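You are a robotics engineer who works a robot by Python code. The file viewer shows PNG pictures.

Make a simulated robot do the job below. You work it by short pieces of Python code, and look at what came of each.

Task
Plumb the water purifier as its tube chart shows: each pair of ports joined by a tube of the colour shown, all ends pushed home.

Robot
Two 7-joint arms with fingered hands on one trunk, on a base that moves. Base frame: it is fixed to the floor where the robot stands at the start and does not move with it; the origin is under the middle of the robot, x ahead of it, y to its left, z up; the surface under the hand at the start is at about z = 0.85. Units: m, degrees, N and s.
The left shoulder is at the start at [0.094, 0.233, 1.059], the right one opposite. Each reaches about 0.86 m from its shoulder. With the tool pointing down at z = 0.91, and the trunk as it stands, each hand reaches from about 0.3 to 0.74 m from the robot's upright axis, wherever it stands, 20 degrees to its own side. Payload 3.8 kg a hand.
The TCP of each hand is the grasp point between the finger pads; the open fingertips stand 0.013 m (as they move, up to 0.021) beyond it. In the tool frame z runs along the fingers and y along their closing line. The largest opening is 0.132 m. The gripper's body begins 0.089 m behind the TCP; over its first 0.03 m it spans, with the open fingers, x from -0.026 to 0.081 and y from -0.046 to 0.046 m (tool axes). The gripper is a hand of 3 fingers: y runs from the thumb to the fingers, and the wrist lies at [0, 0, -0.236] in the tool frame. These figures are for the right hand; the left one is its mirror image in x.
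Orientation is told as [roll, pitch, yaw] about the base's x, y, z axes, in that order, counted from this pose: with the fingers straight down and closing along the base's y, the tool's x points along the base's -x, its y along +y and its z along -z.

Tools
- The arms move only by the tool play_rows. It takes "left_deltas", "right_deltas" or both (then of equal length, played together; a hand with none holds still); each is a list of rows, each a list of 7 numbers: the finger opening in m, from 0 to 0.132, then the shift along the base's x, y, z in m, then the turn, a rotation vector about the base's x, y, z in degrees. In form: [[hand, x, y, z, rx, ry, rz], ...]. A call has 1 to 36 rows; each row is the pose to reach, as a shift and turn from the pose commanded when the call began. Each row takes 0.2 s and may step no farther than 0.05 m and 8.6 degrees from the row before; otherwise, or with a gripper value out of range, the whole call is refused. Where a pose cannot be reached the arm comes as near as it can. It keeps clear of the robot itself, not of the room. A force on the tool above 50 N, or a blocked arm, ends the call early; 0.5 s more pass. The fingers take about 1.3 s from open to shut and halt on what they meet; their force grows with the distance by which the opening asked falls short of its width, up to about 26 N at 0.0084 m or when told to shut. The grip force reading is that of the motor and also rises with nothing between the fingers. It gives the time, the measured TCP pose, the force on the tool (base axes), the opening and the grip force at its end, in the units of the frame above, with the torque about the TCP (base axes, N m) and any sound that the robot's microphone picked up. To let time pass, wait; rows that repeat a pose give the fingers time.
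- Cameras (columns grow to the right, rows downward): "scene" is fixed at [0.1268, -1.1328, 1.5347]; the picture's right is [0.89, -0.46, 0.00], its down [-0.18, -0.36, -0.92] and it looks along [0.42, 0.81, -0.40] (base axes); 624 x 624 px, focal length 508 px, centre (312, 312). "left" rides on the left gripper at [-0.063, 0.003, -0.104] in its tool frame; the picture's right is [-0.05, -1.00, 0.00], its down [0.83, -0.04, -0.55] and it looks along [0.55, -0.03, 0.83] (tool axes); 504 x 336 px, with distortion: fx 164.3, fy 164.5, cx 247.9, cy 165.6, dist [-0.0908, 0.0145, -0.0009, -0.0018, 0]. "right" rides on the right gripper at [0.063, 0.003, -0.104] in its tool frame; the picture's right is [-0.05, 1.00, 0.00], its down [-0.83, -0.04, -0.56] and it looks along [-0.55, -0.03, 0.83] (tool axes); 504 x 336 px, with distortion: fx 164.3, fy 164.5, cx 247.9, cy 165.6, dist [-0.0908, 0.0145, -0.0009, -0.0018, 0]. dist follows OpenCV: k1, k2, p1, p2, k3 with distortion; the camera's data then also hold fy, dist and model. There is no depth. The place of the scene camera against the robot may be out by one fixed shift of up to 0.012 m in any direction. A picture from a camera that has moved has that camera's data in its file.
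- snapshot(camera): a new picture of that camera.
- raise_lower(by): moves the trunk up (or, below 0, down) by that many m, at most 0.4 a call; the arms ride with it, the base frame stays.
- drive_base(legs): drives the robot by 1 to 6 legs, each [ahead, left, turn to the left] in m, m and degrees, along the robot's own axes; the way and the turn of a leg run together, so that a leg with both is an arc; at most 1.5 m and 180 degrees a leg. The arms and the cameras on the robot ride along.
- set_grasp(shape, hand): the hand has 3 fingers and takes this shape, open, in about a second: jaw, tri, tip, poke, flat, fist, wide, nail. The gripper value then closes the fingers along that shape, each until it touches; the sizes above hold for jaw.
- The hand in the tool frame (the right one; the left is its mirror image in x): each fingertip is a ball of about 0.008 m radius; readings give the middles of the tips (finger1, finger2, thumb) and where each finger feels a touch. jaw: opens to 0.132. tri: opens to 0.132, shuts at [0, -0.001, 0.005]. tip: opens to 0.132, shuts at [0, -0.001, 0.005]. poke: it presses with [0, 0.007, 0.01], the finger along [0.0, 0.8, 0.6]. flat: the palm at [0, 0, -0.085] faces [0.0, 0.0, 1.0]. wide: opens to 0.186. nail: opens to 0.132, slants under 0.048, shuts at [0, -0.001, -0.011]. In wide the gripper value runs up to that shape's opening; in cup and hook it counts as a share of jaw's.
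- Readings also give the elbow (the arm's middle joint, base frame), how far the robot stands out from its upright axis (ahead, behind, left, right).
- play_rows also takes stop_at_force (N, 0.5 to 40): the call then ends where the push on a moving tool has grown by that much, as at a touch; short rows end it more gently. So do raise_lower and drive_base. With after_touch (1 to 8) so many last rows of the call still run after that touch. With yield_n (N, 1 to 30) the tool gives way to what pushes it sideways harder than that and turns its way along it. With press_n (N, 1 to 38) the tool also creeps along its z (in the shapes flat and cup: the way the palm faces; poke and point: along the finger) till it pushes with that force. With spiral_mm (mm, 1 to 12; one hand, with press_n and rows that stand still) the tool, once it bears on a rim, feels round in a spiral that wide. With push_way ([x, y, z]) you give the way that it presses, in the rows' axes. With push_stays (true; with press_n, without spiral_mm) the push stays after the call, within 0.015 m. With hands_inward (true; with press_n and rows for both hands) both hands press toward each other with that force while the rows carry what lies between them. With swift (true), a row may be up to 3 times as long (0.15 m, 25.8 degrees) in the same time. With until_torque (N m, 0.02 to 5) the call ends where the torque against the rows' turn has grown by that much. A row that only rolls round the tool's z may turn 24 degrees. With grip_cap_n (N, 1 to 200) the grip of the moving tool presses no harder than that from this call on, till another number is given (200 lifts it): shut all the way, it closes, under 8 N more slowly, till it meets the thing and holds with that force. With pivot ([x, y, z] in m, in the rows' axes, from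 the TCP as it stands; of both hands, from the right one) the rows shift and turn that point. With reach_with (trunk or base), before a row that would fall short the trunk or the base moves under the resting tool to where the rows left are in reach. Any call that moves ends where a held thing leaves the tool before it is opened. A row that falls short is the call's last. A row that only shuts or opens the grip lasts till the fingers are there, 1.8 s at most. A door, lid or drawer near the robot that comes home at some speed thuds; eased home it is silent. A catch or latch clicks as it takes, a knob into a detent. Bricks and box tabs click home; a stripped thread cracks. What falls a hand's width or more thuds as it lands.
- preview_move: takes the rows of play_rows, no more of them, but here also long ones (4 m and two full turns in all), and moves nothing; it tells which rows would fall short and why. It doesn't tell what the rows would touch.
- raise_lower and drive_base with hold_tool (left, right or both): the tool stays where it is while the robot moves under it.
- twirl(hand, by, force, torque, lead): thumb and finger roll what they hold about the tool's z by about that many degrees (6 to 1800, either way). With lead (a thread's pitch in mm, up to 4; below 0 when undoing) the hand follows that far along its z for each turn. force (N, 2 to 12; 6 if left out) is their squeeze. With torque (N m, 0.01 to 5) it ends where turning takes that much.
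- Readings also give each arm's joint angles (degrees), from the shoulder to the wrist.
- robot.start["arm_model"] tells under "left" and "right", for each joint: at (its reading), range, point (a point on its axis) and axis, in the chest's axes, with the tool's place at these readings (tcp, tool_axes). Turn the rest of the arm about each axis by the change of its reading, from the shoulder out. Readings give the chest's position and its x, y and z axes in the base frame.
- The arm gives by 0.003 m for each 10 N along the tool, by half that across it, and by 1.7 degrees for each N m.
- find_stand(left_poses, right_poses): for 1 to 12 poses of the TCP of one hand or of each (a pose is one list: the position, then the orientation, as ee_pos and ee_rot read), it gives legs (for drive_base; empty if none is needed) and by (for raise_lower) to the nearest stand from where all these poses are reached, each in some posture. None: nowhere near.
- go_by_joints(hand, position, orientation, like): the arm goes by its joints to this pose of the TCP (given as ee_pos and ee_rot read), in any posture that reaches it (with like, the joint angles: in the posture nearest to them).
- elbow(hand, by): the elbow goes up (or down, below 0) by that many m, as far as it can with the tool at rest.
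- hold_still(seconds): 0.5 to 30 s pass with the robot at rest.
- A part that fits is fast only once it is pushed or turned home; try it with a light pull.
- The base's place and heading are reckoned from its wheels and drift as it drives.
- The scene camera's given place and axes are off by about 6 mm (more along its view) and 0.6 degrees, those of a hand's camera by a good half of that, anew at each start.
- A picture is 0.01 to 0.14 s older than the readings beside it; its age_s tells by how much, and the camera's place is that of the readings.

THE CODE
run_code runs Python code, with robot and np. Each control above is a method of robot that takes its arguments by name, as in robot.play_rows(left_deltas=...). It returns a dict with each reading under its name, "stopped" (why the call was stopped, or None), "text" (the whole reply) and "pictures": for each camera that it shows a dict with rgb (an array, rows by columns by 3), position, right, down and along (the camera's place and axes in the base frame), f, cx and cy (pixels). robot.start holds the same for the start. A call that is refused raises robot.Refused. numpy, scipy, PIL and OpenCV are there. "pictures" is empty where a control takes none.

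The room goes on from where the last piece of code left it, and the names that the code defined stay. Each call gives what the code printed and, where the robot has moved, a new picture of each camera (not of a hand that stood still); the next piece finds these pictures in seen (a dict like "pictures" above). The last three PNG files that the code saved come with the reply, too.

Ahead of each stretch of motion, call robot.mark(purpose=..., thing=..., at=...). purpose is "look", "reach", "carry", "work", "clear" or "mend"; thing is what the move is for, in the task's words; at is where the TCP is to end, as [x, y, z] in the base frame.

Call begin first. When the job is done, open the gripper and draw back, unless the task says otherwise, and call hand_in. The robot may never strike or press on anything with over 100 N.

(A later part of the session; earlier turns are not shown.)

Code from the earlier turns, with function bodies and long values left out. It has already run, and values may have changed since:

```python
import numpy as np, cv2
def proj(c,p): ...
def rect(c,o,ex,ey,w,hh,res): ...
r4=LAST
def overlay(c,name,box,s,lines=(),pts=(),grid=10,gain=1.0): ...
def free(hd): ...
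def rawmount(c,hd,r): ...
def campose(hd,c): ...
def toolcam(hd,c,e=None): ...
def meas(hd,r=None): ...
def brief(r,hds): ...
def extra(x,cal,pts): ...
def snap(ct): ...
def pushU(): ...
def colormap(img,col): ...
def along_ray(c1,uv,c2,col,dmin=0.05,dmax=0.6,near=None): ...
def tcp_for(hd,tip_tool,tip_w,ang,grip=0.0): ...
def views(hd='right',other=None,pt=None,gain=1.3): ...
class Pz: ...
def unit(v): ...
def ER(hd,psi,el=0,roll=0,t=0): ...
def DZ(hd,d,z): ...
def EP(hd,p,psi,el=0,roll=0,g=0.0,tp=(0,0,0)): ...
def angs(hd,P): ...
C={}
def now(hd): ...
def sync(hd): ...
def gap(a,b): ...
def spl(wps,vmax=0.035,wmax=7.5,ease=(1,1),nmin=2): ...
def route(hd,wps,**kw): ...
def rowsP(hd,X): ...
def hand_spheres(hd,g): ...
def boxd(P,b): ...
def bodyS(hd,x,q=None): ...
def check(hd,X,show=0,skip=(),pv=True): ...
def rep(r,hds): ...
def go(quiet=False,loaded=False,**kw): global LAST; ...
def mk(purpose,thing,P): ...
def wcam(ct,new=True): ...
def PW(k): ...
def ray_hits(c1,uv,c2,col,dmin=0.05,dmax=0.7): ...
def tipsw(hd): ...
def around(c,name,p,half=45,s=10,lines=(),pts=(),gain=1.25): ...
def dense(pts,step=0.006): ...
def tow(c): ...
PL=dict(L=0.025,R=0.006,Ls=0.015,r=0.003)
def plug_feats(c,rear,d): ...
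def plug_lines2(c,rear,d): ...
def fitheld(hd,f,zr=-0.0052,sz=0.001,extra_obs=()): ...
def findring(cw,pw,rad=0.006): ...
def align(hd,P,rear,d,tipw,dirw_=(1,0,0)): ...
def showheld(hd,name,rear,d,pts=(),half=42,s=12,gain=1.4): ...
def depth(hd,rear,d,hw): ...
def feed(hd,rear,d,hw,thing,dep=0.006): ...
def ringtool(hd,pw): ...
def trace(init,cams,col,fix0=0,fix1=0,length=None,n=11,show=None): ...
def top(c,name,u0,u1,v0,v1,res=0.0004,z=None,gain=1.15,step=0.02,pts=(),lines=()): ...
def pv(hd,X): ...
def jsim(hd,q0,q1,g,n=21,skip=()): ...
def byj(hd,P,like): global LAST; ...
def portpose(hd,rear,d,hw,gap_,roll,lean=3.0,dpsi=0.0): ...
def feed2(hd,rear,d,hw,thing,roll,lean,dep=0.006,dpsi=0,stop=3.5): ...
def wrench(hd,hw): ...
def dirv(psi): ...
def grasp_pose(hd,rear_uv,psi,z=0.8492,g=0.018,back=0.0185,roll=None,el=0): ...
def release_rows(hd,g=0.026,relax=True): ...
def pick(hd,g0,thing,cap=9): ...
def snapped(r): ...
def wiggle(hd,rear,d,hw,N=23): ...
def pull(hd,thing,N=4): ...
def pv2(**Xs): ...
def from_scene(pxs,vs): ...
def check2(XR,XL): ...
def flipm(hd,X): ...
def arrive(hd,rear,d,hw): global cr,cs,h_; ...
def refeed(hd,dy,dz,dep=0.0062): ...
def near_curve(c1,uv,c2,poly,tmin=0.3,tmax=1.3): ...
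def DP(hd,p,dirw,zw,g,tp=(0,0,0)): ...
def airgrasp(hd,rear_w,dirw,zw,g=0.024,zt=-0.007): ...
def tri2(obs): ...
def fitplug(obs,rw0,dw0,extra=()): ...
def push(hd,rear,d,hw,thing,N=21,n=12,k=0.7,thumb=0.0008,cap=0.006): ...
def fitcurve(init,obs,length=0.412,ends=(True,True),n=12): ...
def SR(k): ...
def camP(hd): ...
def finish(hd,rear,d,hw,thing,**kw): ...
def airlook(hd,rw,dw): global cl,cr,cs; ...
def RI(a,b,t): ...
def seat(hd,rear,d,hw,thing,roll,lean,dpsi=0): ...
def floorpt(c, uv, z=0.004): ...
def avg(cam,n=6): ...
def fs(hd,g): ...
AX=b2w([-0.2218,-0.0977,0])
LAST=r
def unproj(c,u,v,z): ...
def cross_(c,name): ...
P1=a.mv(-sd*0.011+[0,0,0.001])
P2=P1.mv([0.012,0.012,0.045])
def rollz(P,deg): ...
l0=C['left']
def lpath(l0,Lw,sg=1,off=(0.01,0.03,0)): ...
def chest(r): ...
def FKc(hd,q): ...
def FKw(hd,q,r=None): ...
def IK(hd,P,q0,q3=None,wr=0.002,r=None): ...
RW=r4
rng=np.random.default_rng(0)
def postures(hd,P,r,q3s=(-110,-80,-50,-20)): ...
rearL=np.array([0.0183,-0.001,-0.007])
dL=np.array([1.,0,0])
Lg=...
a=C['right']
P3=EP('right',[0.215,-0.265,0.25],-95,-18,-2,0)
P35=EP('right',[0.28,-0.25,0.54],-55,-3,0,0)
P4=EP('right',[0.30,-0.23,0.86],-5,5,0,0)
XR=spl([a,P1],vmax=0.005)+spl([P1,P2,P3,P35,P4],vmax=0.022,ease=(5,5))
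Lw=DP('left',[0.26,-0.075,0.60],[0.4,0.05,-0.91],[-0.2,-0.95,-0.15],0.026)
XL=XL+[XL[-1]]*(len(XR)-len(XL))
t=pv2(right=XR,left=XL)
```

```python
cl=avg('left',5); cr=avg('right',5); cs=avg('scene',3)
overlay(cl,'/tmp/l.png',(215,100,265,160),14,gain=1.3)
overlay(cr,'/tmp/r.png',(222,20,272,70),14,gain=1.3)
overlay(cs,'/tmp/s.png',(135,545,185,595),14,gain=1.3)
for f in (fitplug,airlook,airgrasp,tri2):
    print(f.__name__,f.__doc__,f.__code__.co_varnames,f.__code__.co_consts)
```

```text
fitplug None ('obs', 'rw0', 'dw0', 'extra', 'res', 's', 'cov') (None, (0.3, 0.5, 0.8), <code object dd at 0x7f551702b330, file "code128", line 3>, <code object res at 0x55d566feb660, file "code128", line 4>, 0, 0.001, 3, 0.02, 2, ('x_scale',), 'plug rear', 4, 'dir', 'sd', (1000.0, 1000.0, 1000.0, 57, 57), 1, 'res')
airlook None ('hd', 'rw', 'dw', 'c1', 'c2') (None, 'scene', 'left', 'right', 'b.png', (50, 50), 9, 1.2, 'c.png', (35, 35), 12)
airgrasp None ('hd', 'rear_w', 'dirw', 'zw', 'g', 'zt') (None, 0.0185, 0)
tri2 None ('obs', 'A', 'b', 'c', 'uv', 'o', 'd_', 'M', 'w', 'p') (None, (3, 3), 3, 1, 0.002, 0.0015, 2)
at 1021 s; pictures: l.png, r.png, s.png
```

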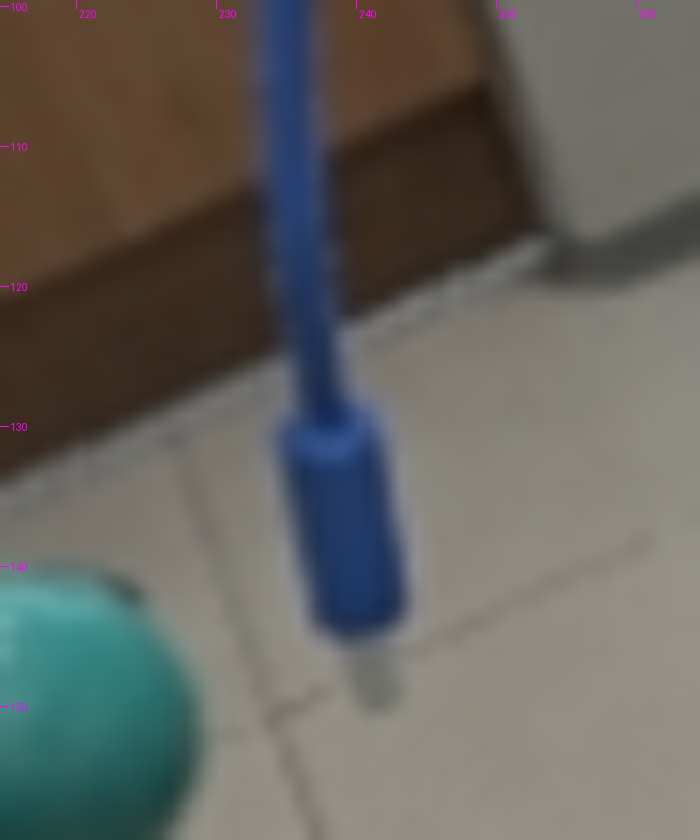

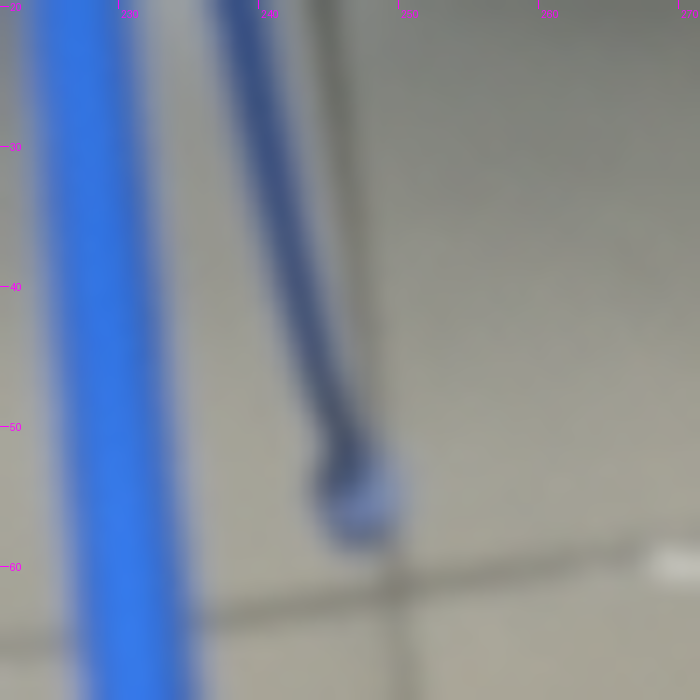

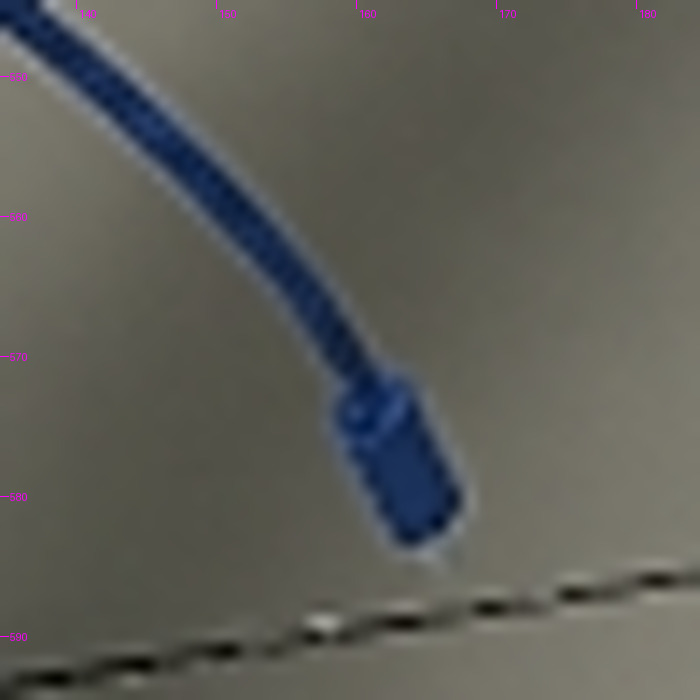

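```python
import dis
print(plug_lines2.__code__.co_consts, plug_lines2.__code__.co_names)
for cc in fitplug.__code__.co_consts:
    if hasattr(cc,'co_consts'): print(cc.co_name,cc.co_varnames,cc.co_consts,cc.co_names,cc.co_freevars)
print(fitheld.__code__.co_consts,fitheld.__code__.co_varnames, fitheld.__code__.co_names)
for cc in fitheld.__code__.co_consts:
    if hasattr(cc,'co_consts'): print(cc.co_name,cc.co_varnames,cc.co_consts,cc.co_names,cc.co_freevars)
print(tri2([(cl,(238.0,130.7)),(cr,(246.6,54.3)),(cs,(161.0,573.5))]))
print(tri2([(cl,(238.0,130.7)),(cr,(246.6,54.3))]))
print(tri2([(cl,(238.0,130.7)),(cs,(161.0,573.5))]))
```

```text
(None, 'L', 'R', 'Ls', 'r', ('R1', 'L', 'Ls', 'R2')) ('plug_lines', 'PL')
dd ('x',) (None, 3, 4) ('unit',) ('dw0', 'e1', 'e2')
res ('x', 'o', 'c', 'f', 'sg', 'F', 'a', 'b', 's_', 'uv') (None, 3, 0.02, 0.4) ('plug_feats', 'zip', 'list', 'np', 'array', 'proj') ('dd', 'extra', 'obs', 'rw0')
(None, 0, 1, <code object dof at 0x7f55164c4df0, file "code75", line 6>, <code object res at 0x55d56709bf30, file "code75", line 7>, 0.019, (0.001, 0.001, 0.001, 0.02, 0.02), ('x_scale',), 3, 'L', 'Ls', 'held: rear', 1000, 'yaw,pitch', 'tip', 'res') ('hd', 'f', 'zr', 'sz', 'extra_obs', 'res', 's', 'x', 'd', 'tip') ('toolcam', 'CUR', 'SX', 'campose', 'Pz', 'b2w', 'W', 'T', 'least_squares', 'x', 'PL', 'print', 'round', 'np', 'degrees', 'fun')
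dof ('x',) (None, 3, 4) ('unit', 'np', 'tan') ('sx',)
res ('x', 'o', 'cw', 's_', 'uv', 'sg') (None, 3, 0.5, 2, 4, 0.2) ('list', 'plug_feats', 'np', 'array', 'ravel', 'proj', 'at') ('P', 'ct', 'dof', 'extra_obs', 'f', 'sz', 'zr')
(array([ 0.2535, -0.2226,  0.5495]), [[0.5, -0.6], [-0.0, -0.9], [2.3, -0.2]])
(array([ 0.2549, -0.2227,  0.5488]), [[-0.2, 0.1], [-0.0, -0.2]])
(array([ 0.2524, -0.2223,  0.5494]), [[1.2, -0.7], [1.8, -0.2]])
at 1021 s; pictures: none, as the robot has not moved
```

```python
print(PL)
p0=np.array([0.2549,-0.2227,0.5488]); off=np.ravel(proj(cs,p0))-np.array([161.0,573.5]); print('scene offset px',off)
out=fitplug([(cl,[(238.2,132.2),(240.3,145.3),(241.7,150.4)],(0.5,0.5,0.6))],p0,unit([0.25,0,-0.95]),
   extra=[(cr,0,(246.6,54.3),0.7),(cr,PL['L'],(247.3,56.3),1.0),(cs,0,np.array([161.0,573.5])+off,0.7),(cs,PL['L'],np.array([164.9,581.6])+off,0.7)])
print(out)
```

```text
{'L': 0.0255, 'R': 0.006, 'Ls': 0.0154, 'r': 0.003}
scene offset px [ 3.0367 -0.0387]
Traceback (most recent call last):
  File "code284", line 3, in <module>
    out=fitplug([(cl,[(238.2,132.2),(240.3,145.3),(241.7,150.4)],(0.5,0.5,0.6))],p0,unit([0.25,0,-0.95]),
  File "code128", line 12, in fitplug
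    s=least_squares(res,np.r_[rw0,0,0],x_scale=[.001]*3+[.02]*2); cov=np.linalg.inv(s.jac.T@s.jac)
  File "code128", line 9, in res
    if b is not None: o+=list((a-np.array(b))/sg)
                              ~~~~~~~~~~~~~~~^~~
ValueError: operands could not be broadcast together with shapes (2,) (3,)
at 1021 s; pictures: none, as the robot has not moved
```

```python
out=fitplug([(cl,[(238.2,132.2),(240.3,145.3),(241.7,150.4)],0.5)],p0,unit([0.25,0,-0.95]),
   extra=[(cr,0,(246.6,54.3),0.7),(cr,PL['L'],(247.3,56.3),1.0),(cs,0,np.array([161.0,573.5])+off,0.7),(cs,PL['L'],np.array([164.9,581.6])+off,0.7)])
rw,dw=out[0],out[1]
ga=airgrasp('left',rw,unit(dw+[0.06,0,0]),[-0.2,-0.965,-0.12]); print(ga.p,ga.tool(rw),ga.g,np.round(ga.R,2))
pre=ga.mv(-ga.R[:,2]*0.045)
XL=spl([C['left'],pre,ga],vmax=0.022,ease=(2,4)); print(len(XL),pv2(left=XL))
```

```text
plug rear [ 0.2549 -0.2228  0.5496] dir [ 0.2  -0.06 -0.98] sd [0.6 0.9 0.6 1.8 1.9] res [-0.4  0.1  0.3 -0.1 -0.4  0.5 -0.1 -0.2 -1.1 -0.3 -0.1 -0.3 -0.6 -0.3 -0.  -0.   0.   0.   0.2]
[ 0.2485 -0.2285  0.5674] [ 0.0185 -0.     -0.007 ] 0.024 [[ 0.26  0.94 -0.24]
 [-0.06 -0.23 -0.97]
 [-0.96  0.26 -0.  ]]
10 every row is in reach
left fingertips at the last pose, as now bent (base frame): [[0.197, -0.286, 0.584], [0.203, -0.289, 0.561], [0.164, -0.266, 0.561]]
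at 1024 s; pictures: scene
```

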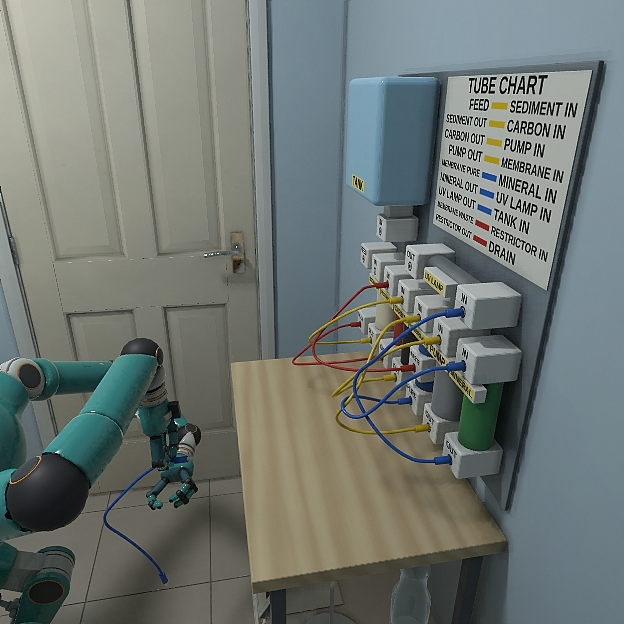

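```python
mk('reach','blue tube: free end',ga)
r=go(left=XL,loaded=True)
c1=avg('left',5); c2=avg('scene',3); c3=avg('right',4)
overlay(c1,'/tmp/l.png',(200,135,290,235),9,gain=1.3,lines=plug_lines2(c1,rw,dw))
overlay(c2,'/tmp/s.png',(130,535,195,600),11,gain=1.3)
overlay(c3,'/tmp/r.png',(215,15,285,85),10,gain=1.3)
print(now('left').tool(rw))
```

```text
left t 1027.7 p [ 0.2487 -0.2294  0.5669] ang [-13.6 -74.6 -90. ] err [ 0.2 -0.9 -0.5] F [-0.1 -0.   0.5] Fm  w 0.0255 gf 0.0 q [72, 42, -61, 83, -23, 50, 140]
  >> stops so far: 1
[ 0.0179 -0.0002 -0.0077]
at 1038 s; pictures: scene, left, l.png, s.png, r.png
```

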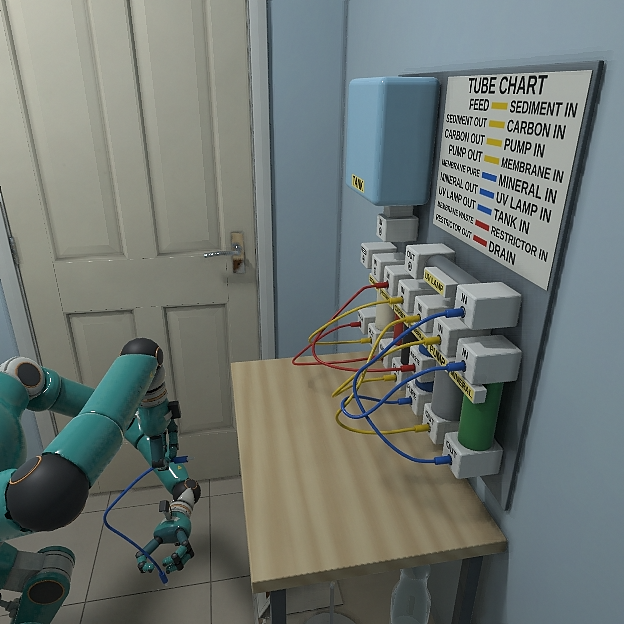

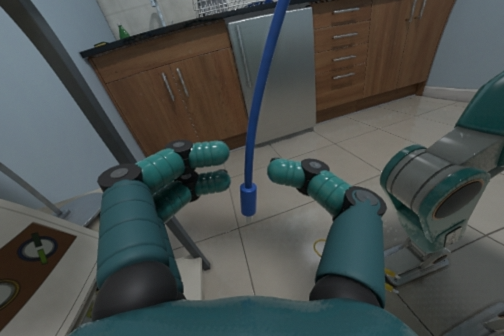

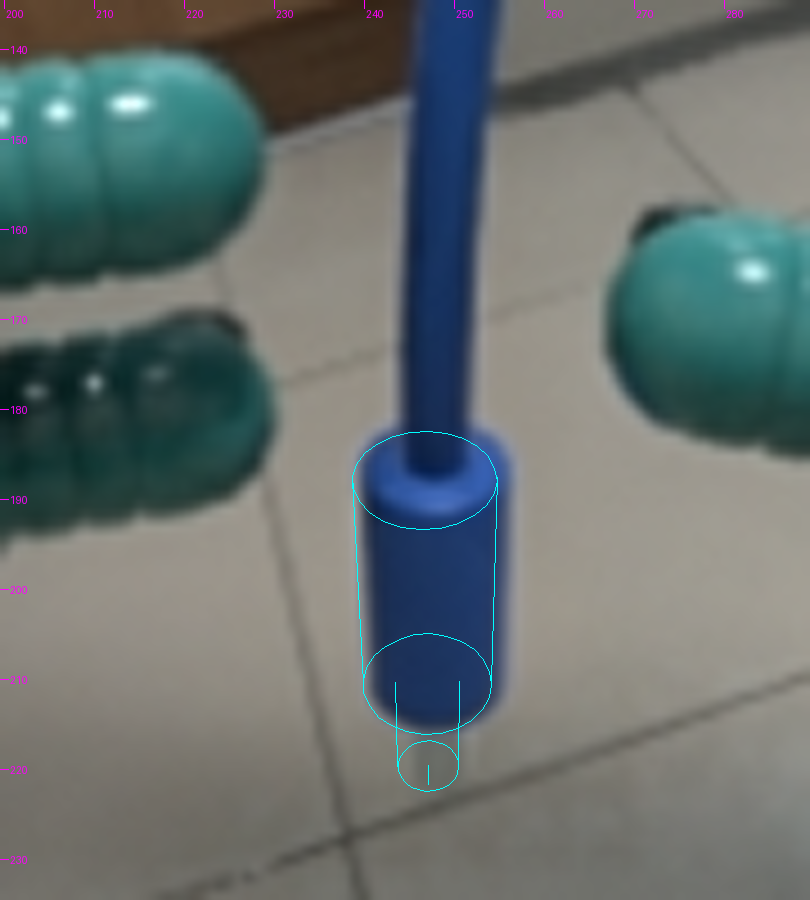

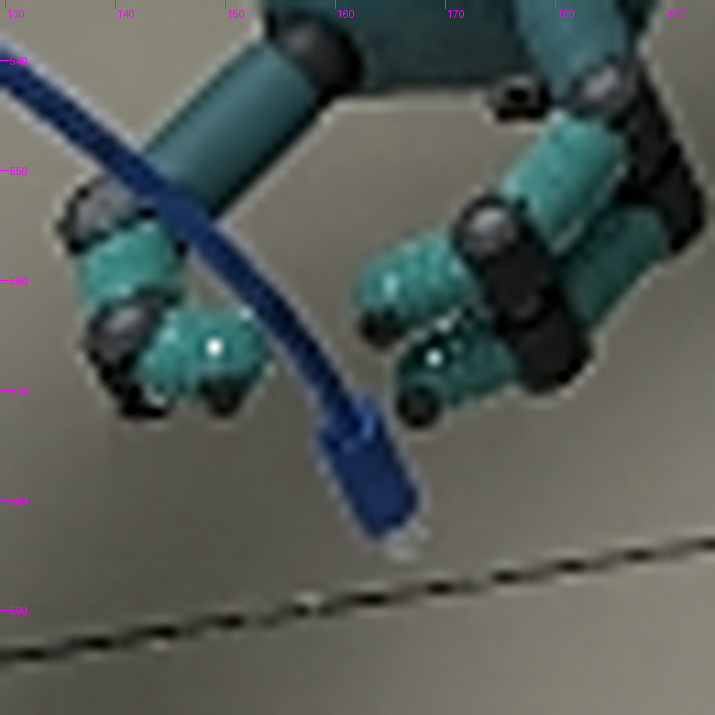

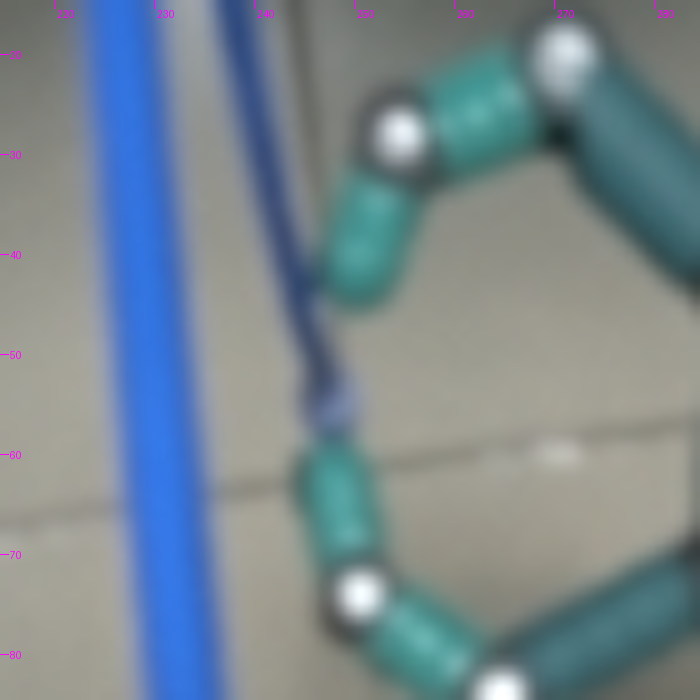

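```python
out=fitplug([(c1,[(248.0,192.2),(248.2,215.5),(248.2,222.3)],0.5)],rw,dw,
   extra=[(c3,0,(246.6,54.3),0.7),(c2,0,np.array([161.0,573.5])+off,0.7),(c2,PL['L'],np.array([164.9,581.6])+off,0.7)])
rw2,dw2=out[0],out[1]; P=now('left'); e=P.tool(rw2)-np.array([0.0183,-0.001,-0.008]); print(P.tool(rw2),e)
e=np.clip(e,-0.002,0.002)
G=C['left'].mv(P.R@e)
G1=Pz(G.p,G.R,0.012); G2=Pz(G.p,G.R,0.0)
r=go(left=[G1,G2,G2,G2,G2,G2,G2],loaded=True,grip_cap_n=9)
c1=avg('left',5); overlay(c1,'/tmp/l.png',(200,135,290,235),9,gain=1.3)
```

```text
plug rear [ 0.254  -0.2232  0.5498] dir [ 0.2  -0.06 -0.98] sd [0.4 0.7 0.7 0.8 0.9] res [-0.5  0.3 -0.2 -0.3  0.   0.3 -0.4 -0.8 -0.7 -0.1 -1.2 -0.2 -0.  -0.   0.  -0.  -0. ]
[ 0.0174 -0.0009 -0.0072] [-0.0009  0.0001  0.0008]
left t 1043.9 p [ 0.2488 -0.2293  0.568 ] ang [-13.9 -74.6 -90.1] err [ 0.7 -0.1 -0.2] F [ 0.1  0.8 -0.2] Fm [0.1 0.  0. ] w 0.0 gf 8.9 q [72, 42, -61, 84, -23, 49, 141]
   tips [[-0.0123, 0.0044, -0.0102], [0.0125, 0.0051, -0.0107], [0.0004, -0.0106, -0.0113]] touch None
  >> stops so far: 1
at 1048 s; pictures: scene, left, l.png
```

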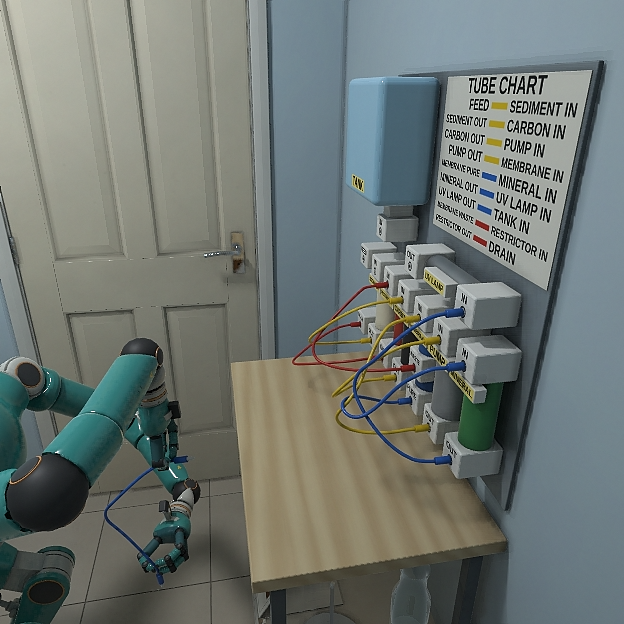

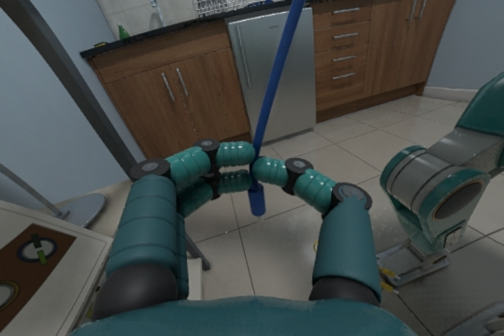

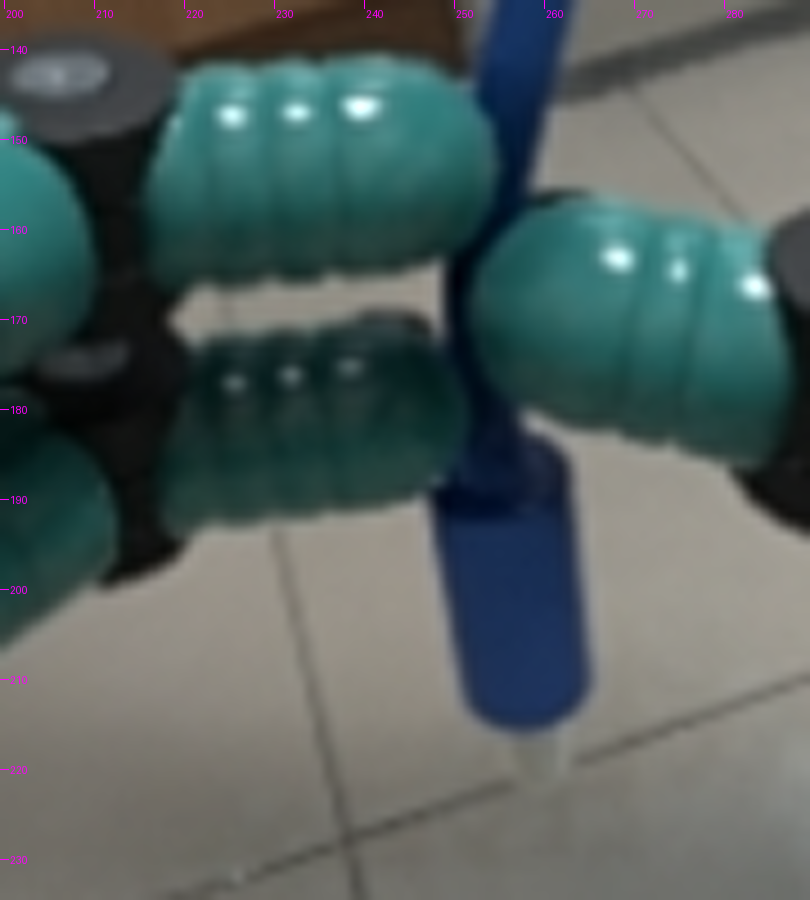

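```python
C['left']=Pz(now('left').p,C['left'].R,0.0)
l0=C['left']; a=C['right']
L1=EP('left',[0.27,-0.13,0.62],-12,-50,-70,0); L2=EP('left',[0.295,-0.06,0.74],-15,-18,-48,0); L3=EP('left',[0.30,-0.06,0.85],-15,0,-35,0)
R1=EP('right',[0.295,-0.27,0.79],-8,0,12,0); R2=EP('right',[0.275,-0.255,0.68],-14,-5,24,0); R3=EP('right',[0.26,-0.19,0.60],-20,-10,32,0)
XL=spl([l0,L1,L2,L3],vmax=0.025,ease=(3,3)); XR=spl([a,R1,R2,R3],vmax=0.02,ease=(3,3))
n=max(len(XL),len(XR))+3
XR=[a]*(n-len(XR))+XR; XL=XL+[XL[-1]]*(n-len(XL))
print(n,pv2(right=XR,left=XL)); check2(XR,XL); flipm('left',XL); flipm('right',XR)
print([round(float(np.linalg.norm(x.p-y.p)),3) for x,y in zip(XR,XL)])
print(np.round(L1.R[:,2],2),np.round(L1.R[:,0],2))
print('right wrist',[np.round(x.at([0,0,-0.236]),2) for x in (R1,R2,R3)])
```

```text
20 every row is in reach
left fingertips at the last pose, as now bent (base frame): [[0.262, -0.13, 0.86], [0.282, -0.143, 0.861], [0.279, -0.125, 0.852]]
right fingertips at the last pose, as now bent (base frame): [[0.19, -0.249, 0.613], [0.209, -0.263, 0.61], [0.191, -0.266, 0.604]]
arm gap min 0.141 at 11
flip margin 34 at 16
flip margin 31 at 12
[0.293, 0.288, 0.281, 0.269, 0.255, 0.241, 0.23, 0.219, 0.21, 0.205, 0.204, 0.207, 0.216, 0.233, 0.252, 0.268, 0.278, 0.281, 0.283, 0.285]
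[-0.45 -0.86 -0.22] [ 0.63 -0.13 -0.77]
right wrist [array([ 0.29, -0.32,  1.02]), array([ 0.27, -0.35,  0.89]), array([ 0.25, -0.32,  0.8 ])]
at 1052 s; pictures: scene
```

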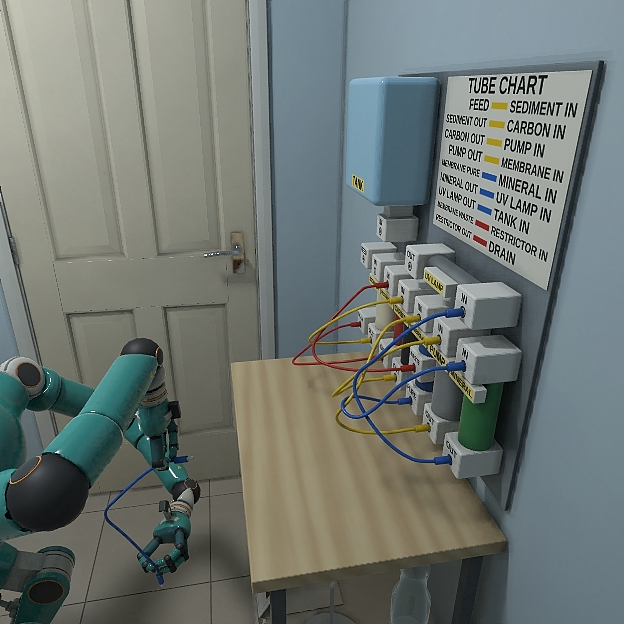

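```python
L1=EP('left',[0.25,-0.13,0.62],-5,-50,-70,0); L2=EP('left',[0.26,-0.06,0.74],-8,-16,-48,0); L3=EP('left',[0.28,-0.06,0.85],-12,0,-35,0)
R1=EP('right',[0.285,-0.27,0.79],-8,0,12,0); R2=EP('right',[0.26,-0.255,0.68],-14,-5,24,0); R3=EP('right',[0.245,-0.185,0.60],-20,-10,32,0)
XL=spl([l0,L1,L2,L3],vmax=0.025,ease=(3,3)); XR=spl([a,R1,R2,R3],vmax=0.02,ease=(3,3))
n=max(len(XL),len(XR))+2
XR=[a]*(n-len(XR))+XR; XL=XL+[XL[-1]]*(n-len(XL))
t=pv2(right=XR,left=XL); print(n,t); check2(XR,XL)
um=max(x.at([0,0,-0.236])[0] for x in XL); print('left wrist max u',um)
if 'every row' in t and um<0.375:
    mk('carry','blue tube: hand it over to the left hand',R3)
    r=go(right=XR,left=XL,loaded=True)
```

```text
20 every row is in reach
left fingertips at the last pose, as now bent (base frame): [[0.243, -0.125, 0.86], [0.263, -0.137, 0.861], [0.259, -0.12, 0.852]]
right fingertips at the last pose, as now bent (base frame): [[0.175, -0.243, 0.614], [0.196, -0.254, 0.61], [0.179, -0.256, 0.606]]
arm gap min 0.141 at 11
left wrist max u 0.33719001866495335
left t 1060.0 p [ 0.2797 -0.0597  0.8489] ang [-12.2  -0.1 -35.3] err [-0.3  0.3 -1.1] F [0.4 0.3 0.2] Fm  w 0.0 gf 9.2 q [116, 78, -49, 112, -56, 80, 144]
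   tips [[-0.0123, 0.0044, -0.0102], [0.0125, 0.0051, -0.0107], [0.0004, -0.0106, -0.0113]] touch None
right t 1060.0 p [ 0.2449 -0.1853  0.6   ] ang [-19.8 -10.1  32. ] err [-0.1 -0.3 -0. ] F [ 0.1 -0.5 -0.8] Fm  w 0.0 gf 9.0 q [114, 71, -93, 128, 77, -37, 19]
   tips [[0.0118, 0.0015, -0.0129], [-0.012, 0.0053, -0.0102], [-0.0008, -0.0075, -0.0118]] touch None
  >> stops so far: 1
at 1063 s; pictures: scene, right, left
```

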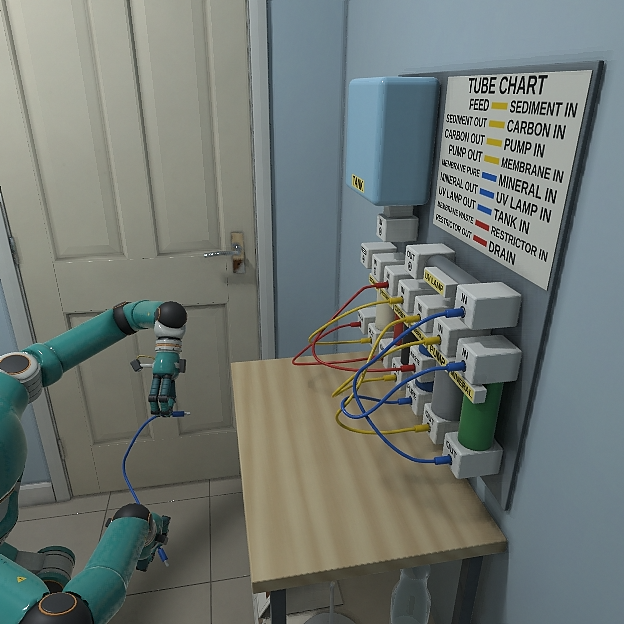

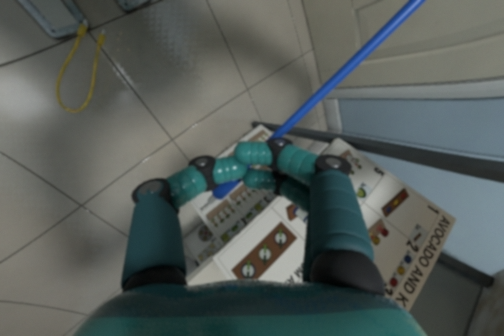

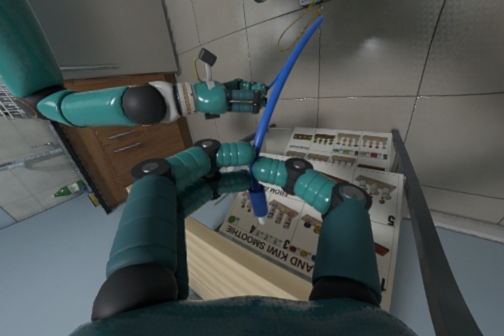

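```python
cr=avg('right',5); cl=avg('left',4); crH=cr
rim=[np.array([AX[0]+0.283*np.cos(t),AX[1]+0.283*np.sin(t)]) for t in np.radians(np.arange(-90,20,3))]
top(cr,'/tmp/t.png',-0.14,0.22,-0.5,-0.1,0.0005,z=0.09,gain=1.5,step=0.04,lines=[rim])
overlay(cl,'/tmp/l.png',(200,135,290,235),9,gain=1.3)
```

```text
at 1070 s; pictures: t.png, l.png
```

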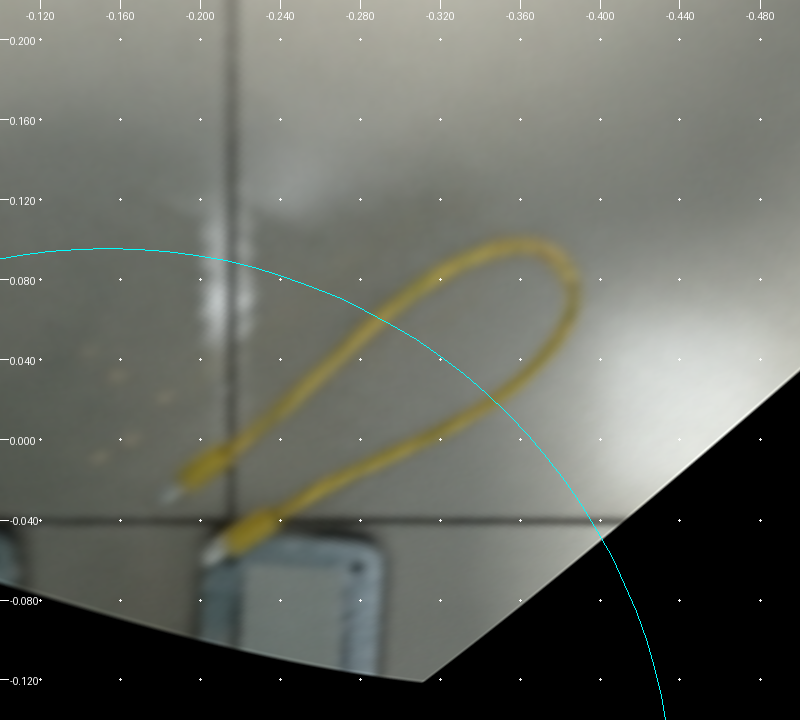

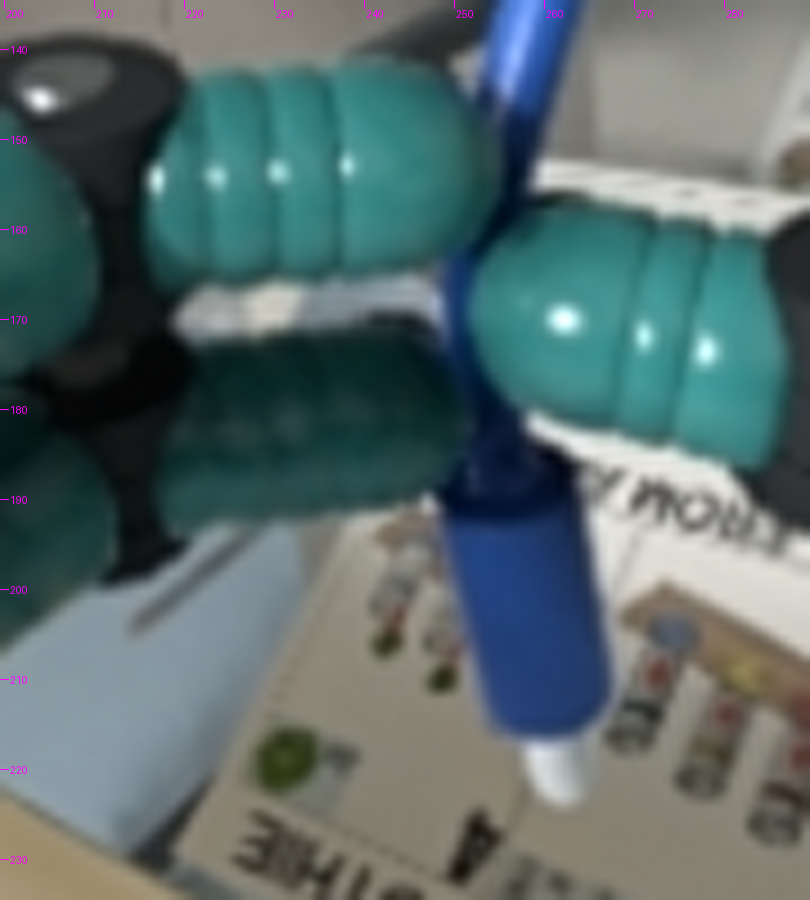

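```python
a=C['right']
H=EP('right',[0.093,-0.342,0.118],-71,0,0,0.022)
A1=EP('right',[0.235,-0.245,0.575],-28,-8,27,0.012); A2=EP('right',[0.15,-0.33,0.33],-58,-2,8,0.022)
XR=spl([a,A1,A2,H],vmax=0.035,ease=(2,4))
t=pv2(right=XR+[H.mv([0,0,-0.02]),H.mv([0,0,-0.036])]); print(len(XR),t); flipm('right',XR)
if 'every row' in t:
    mk('reach','yellow tube on the base',H)
    r=go(right=XR,loaded=True)
    cr=avg('right',5)
    top(cr,'/tmp/t.png',0.0,0.16,-0.42,-0.26,0.0002,z=0.09,gain=1.5,step=0.02,lines=[rim],pts=[(0.093,-0.342)])
    top(crH,'/tmp/t2.png',0.0,0.16,-0.42,-0.26,0.0002,z=0.09,gain=1.5,step=0.02,lines=[rim],pts=[(0.093,-0.342)])
```

```text
18 every row is in reach
right fingertips at the last pose, as now bent (base frame): [[-0.003, -0.343, 0.094], [0.003, -0.367, 0.093], [-0.011, -0.355, 0.093]]
flip margin 34 at 2
right t 1077.5 p [ 0.0932 -0.3422  0.119 ] ang [-70.9   0.2  -0.3] err [ 0.2 -0.2  1. ] F [0.6 0.6 0.7] Fm  w 0.0222 gf 0.0 q [63, 33, -99, 63, 33, -35, 68]
  >> stops so far: 1
at 1082 s; pictures: scene, right, t.png, t2.png
```

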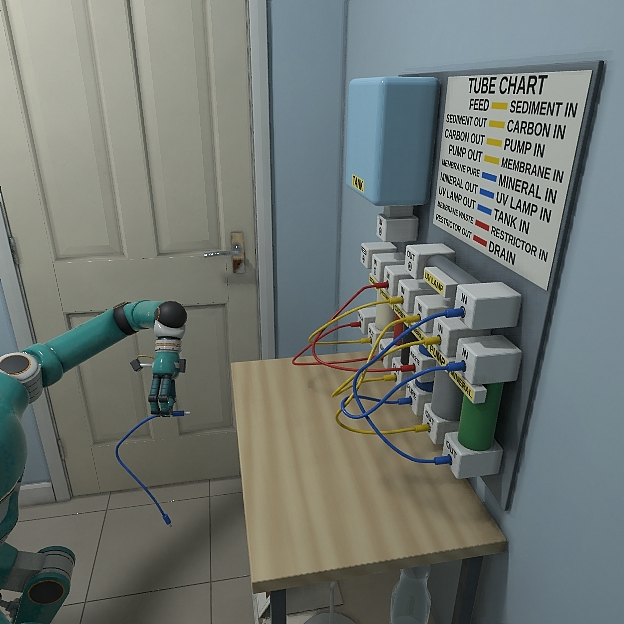

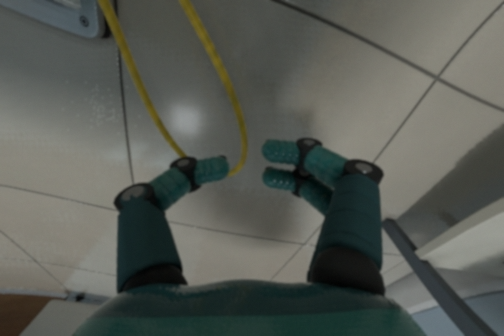

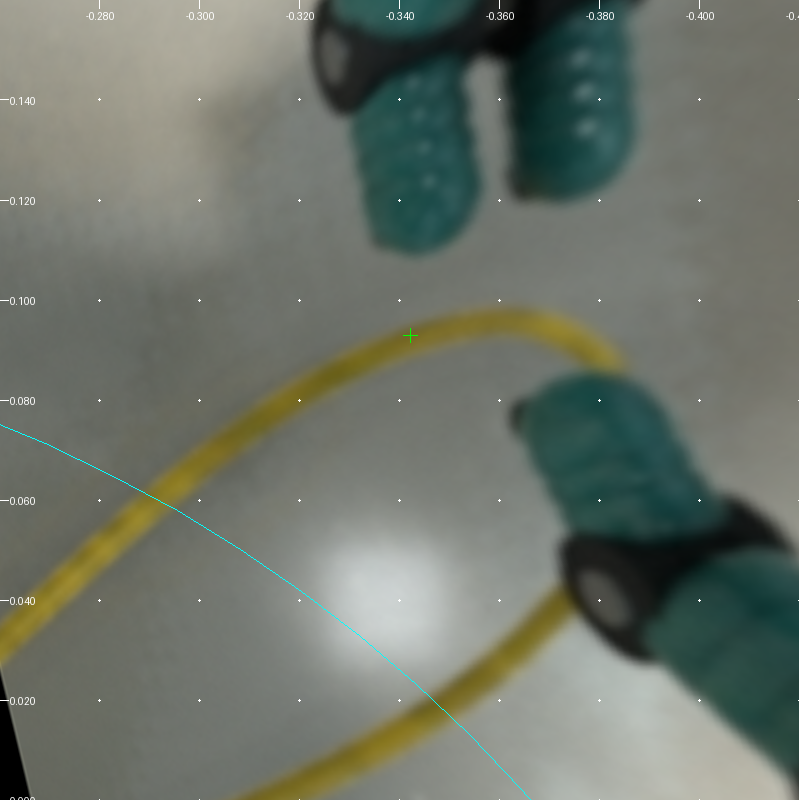

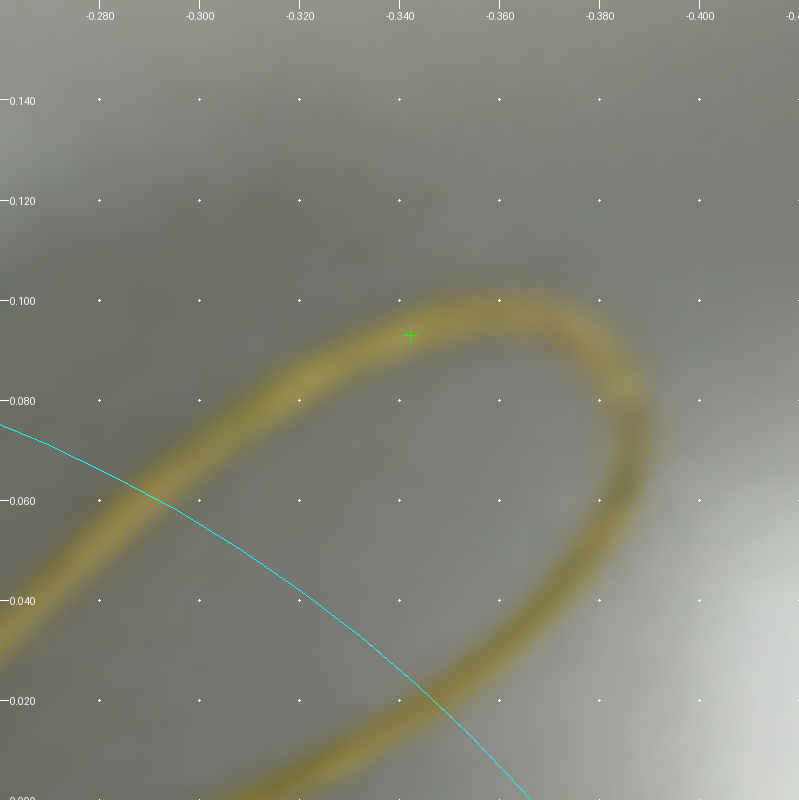

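```python
G=EP('right',[0.0925,-0.342,0.080],-71,0,0,0.022)
XR=spl([C['right'],G],vmax=0.01,ease=(1,3))
Gc=Pz(G.p,G.R,0.0)
t=pv2(right=XR+[Gc]); print(t)
if 'every row' in t:
    mk('reach','yellow tube on the base',G)
    r=go(right=XR,loaded=True)
    cr=avg('right',3); overlay(cr,'/tmp/r0.png',(195,115,295,215),8,gain=1.7)
    print('tube in tool',now('right').tool(np.array([0.093,-0.342,0.090])))
```

```text
every row is in reach
right fingertips at the last pose, as now bent (base frame): [[0.015, -0.342, 0.091], [0.016, -0.366, 0.091], [-0.023, -0.356, 0.092]]
right t 1086.7 p [ 0.0933 -0.3435  0.0812] ang [-71.    0.2  -0.2] err [ 0.8 -1.5  1.2] F [-0.2  0.   0.2] Fm  w 0.0222 gf 0.0 q [61, 24, -100, 45, 41, -26, 59]
  >> stops so far: 1
tube in tool [ 0.0014  0.0002 -0.0088]
at 1091 s; pictures: scene, right, r0.png
```

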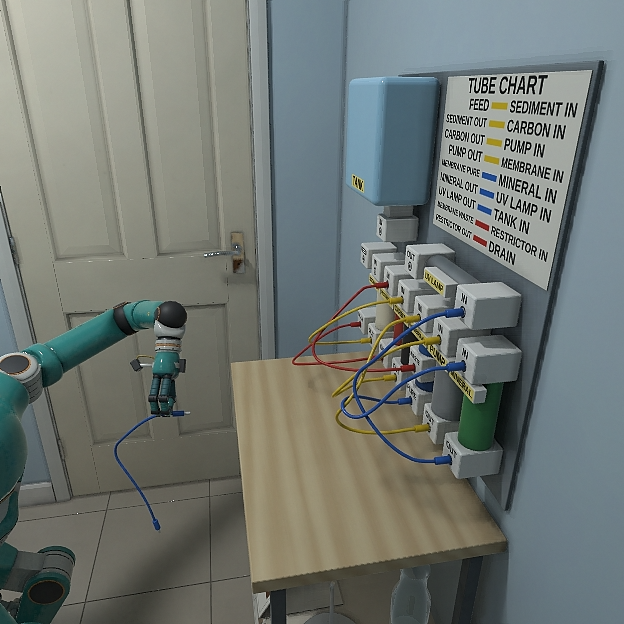

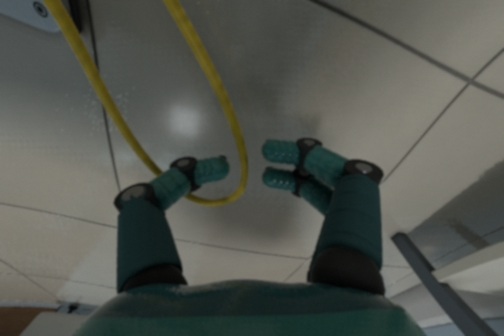

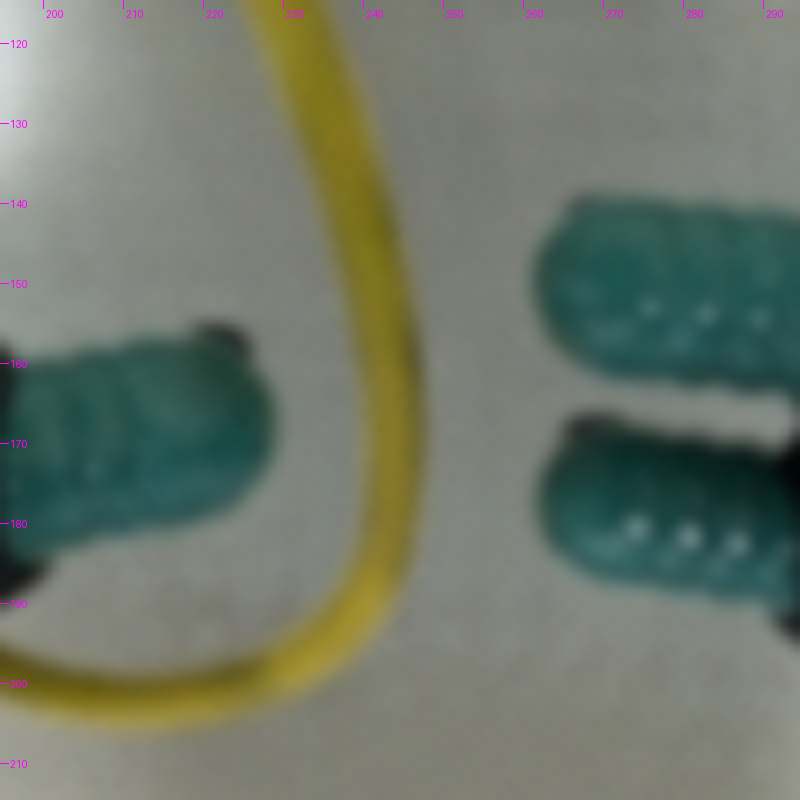

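```python
from scipy import ndimage as ndi
def ymap(c,z,box=(0.02,0.11,-0.40,-0.29),res=0.0004):
    u0,u1,v0,v1=box
    im=rect(c,np.array([u1,v1,z]),np.array([0,-1.,0]),np.array([-1.,0,0]),v1-v0,u1-u0,res).astype(float)
    return np.clip((im[...,0]+im[...,1])/2-im[...,2]-8,0,None)*(im[...,0]>0.9*im[...,1])
cr=avg('right',6)
for z in (0.078,0.082,0.086,0.088,0.090,0.092,0.094,0.098):
    A=ndi.gaussian_filter(ymap(cr,z),3);B=ymap(crH,z)
    print(z,round(float((A*B).sum()/np.sqrt((A*A).sum()*(B*B).sum())),3))
top(cr,'/tmp/t.png',0.0,0.16,-0.42,-0.26,0.0002,z=0.09,gain=1.5,step=0.02,lines=[rim],pts=[(0.093,-0.342)])
```

```text
0.078 0.608
0.082 0.623
0.086 0.708
0.088 0.756
0.09 0.791
0.092 0.802
0.094 0.78
0.098 0.641
at 1097 s; pictures: t.png
```

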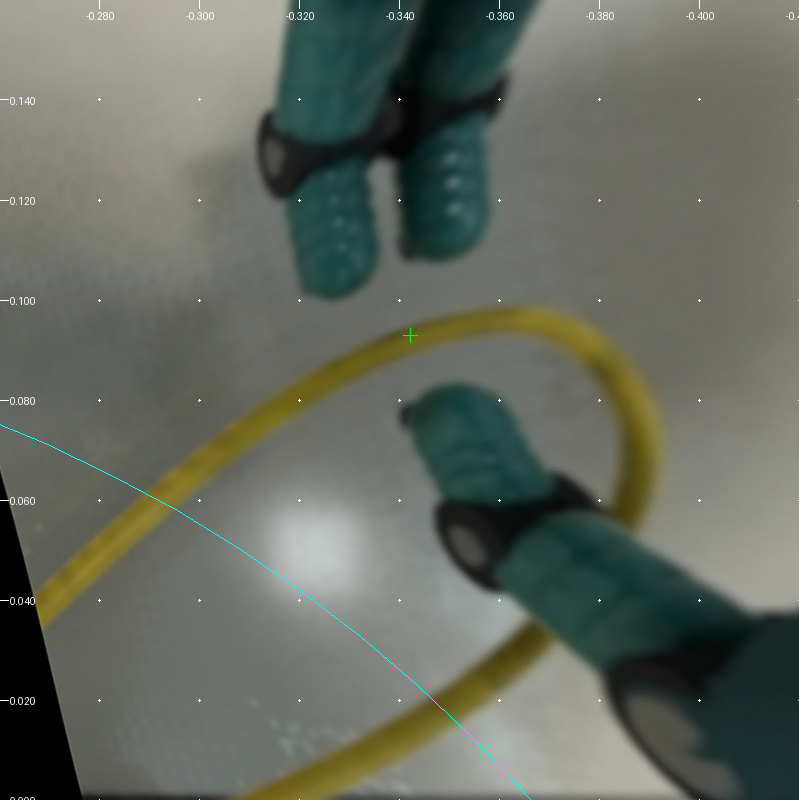

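```python
G=C['right']; G1=Pz(G.p,G.R,0.01); Gc=Pz(G.p,G.R,0.0)
r=go(right=[G1,Gc,Gc,Gc,Gc,Gc],loaded=True,grip_cap_n=9)
if r['right_finger_force']>5:
    U=Gc.mv([-0.005,0.005,0.06])
    mk('mend','yellow tube: lift it off the base',U)
    r=go(right=spl([Gc,U],vmax=0.012,ease=(3,2)),loaded=True)
cr=avg('right',3); overlay(cr,'/tmp/r0.png',(195,115,295,215),8,gain=1.7)
```

```text
right t 1102.3 p [ 0.0933 -0.3434  0.0813] ang [-71.    0.2  -0.2] err [ 0.8 -1.4  1.3] F [1.1 0.2 0.5] Fm [ 0.  -0.1 -0.1] w 0.0002 gf 9.1 q [61, 24, -100, 45, 41, -26, 60]
   tips [[0.0114, 0.006, -0.0102], [-0.0117, 0.0048, -0.0103], [-0.0005, -0.0097, -0.0119]] touch None
  >> stops so far: 1
right t 1105.4 p [ 0.0873 -0.3377  0.1409] ang [-71.1   0.3  -0.2] err [-0.2 -0.7  0.9] F [-1.3  0.6  0.6] Fm  w 0.0002 gf 9.3 q [64, 36, -99, 72, 30, -40, 71]
   tips [[0.0114, 0.006, -0.0102], [-0.0117, 0.0048, -0.0103], [-0.0005, -0.0097, -0.0119]] touch None
  >> stops so far: 1
at 1106 s; pictures: scene, right, r0.png
```

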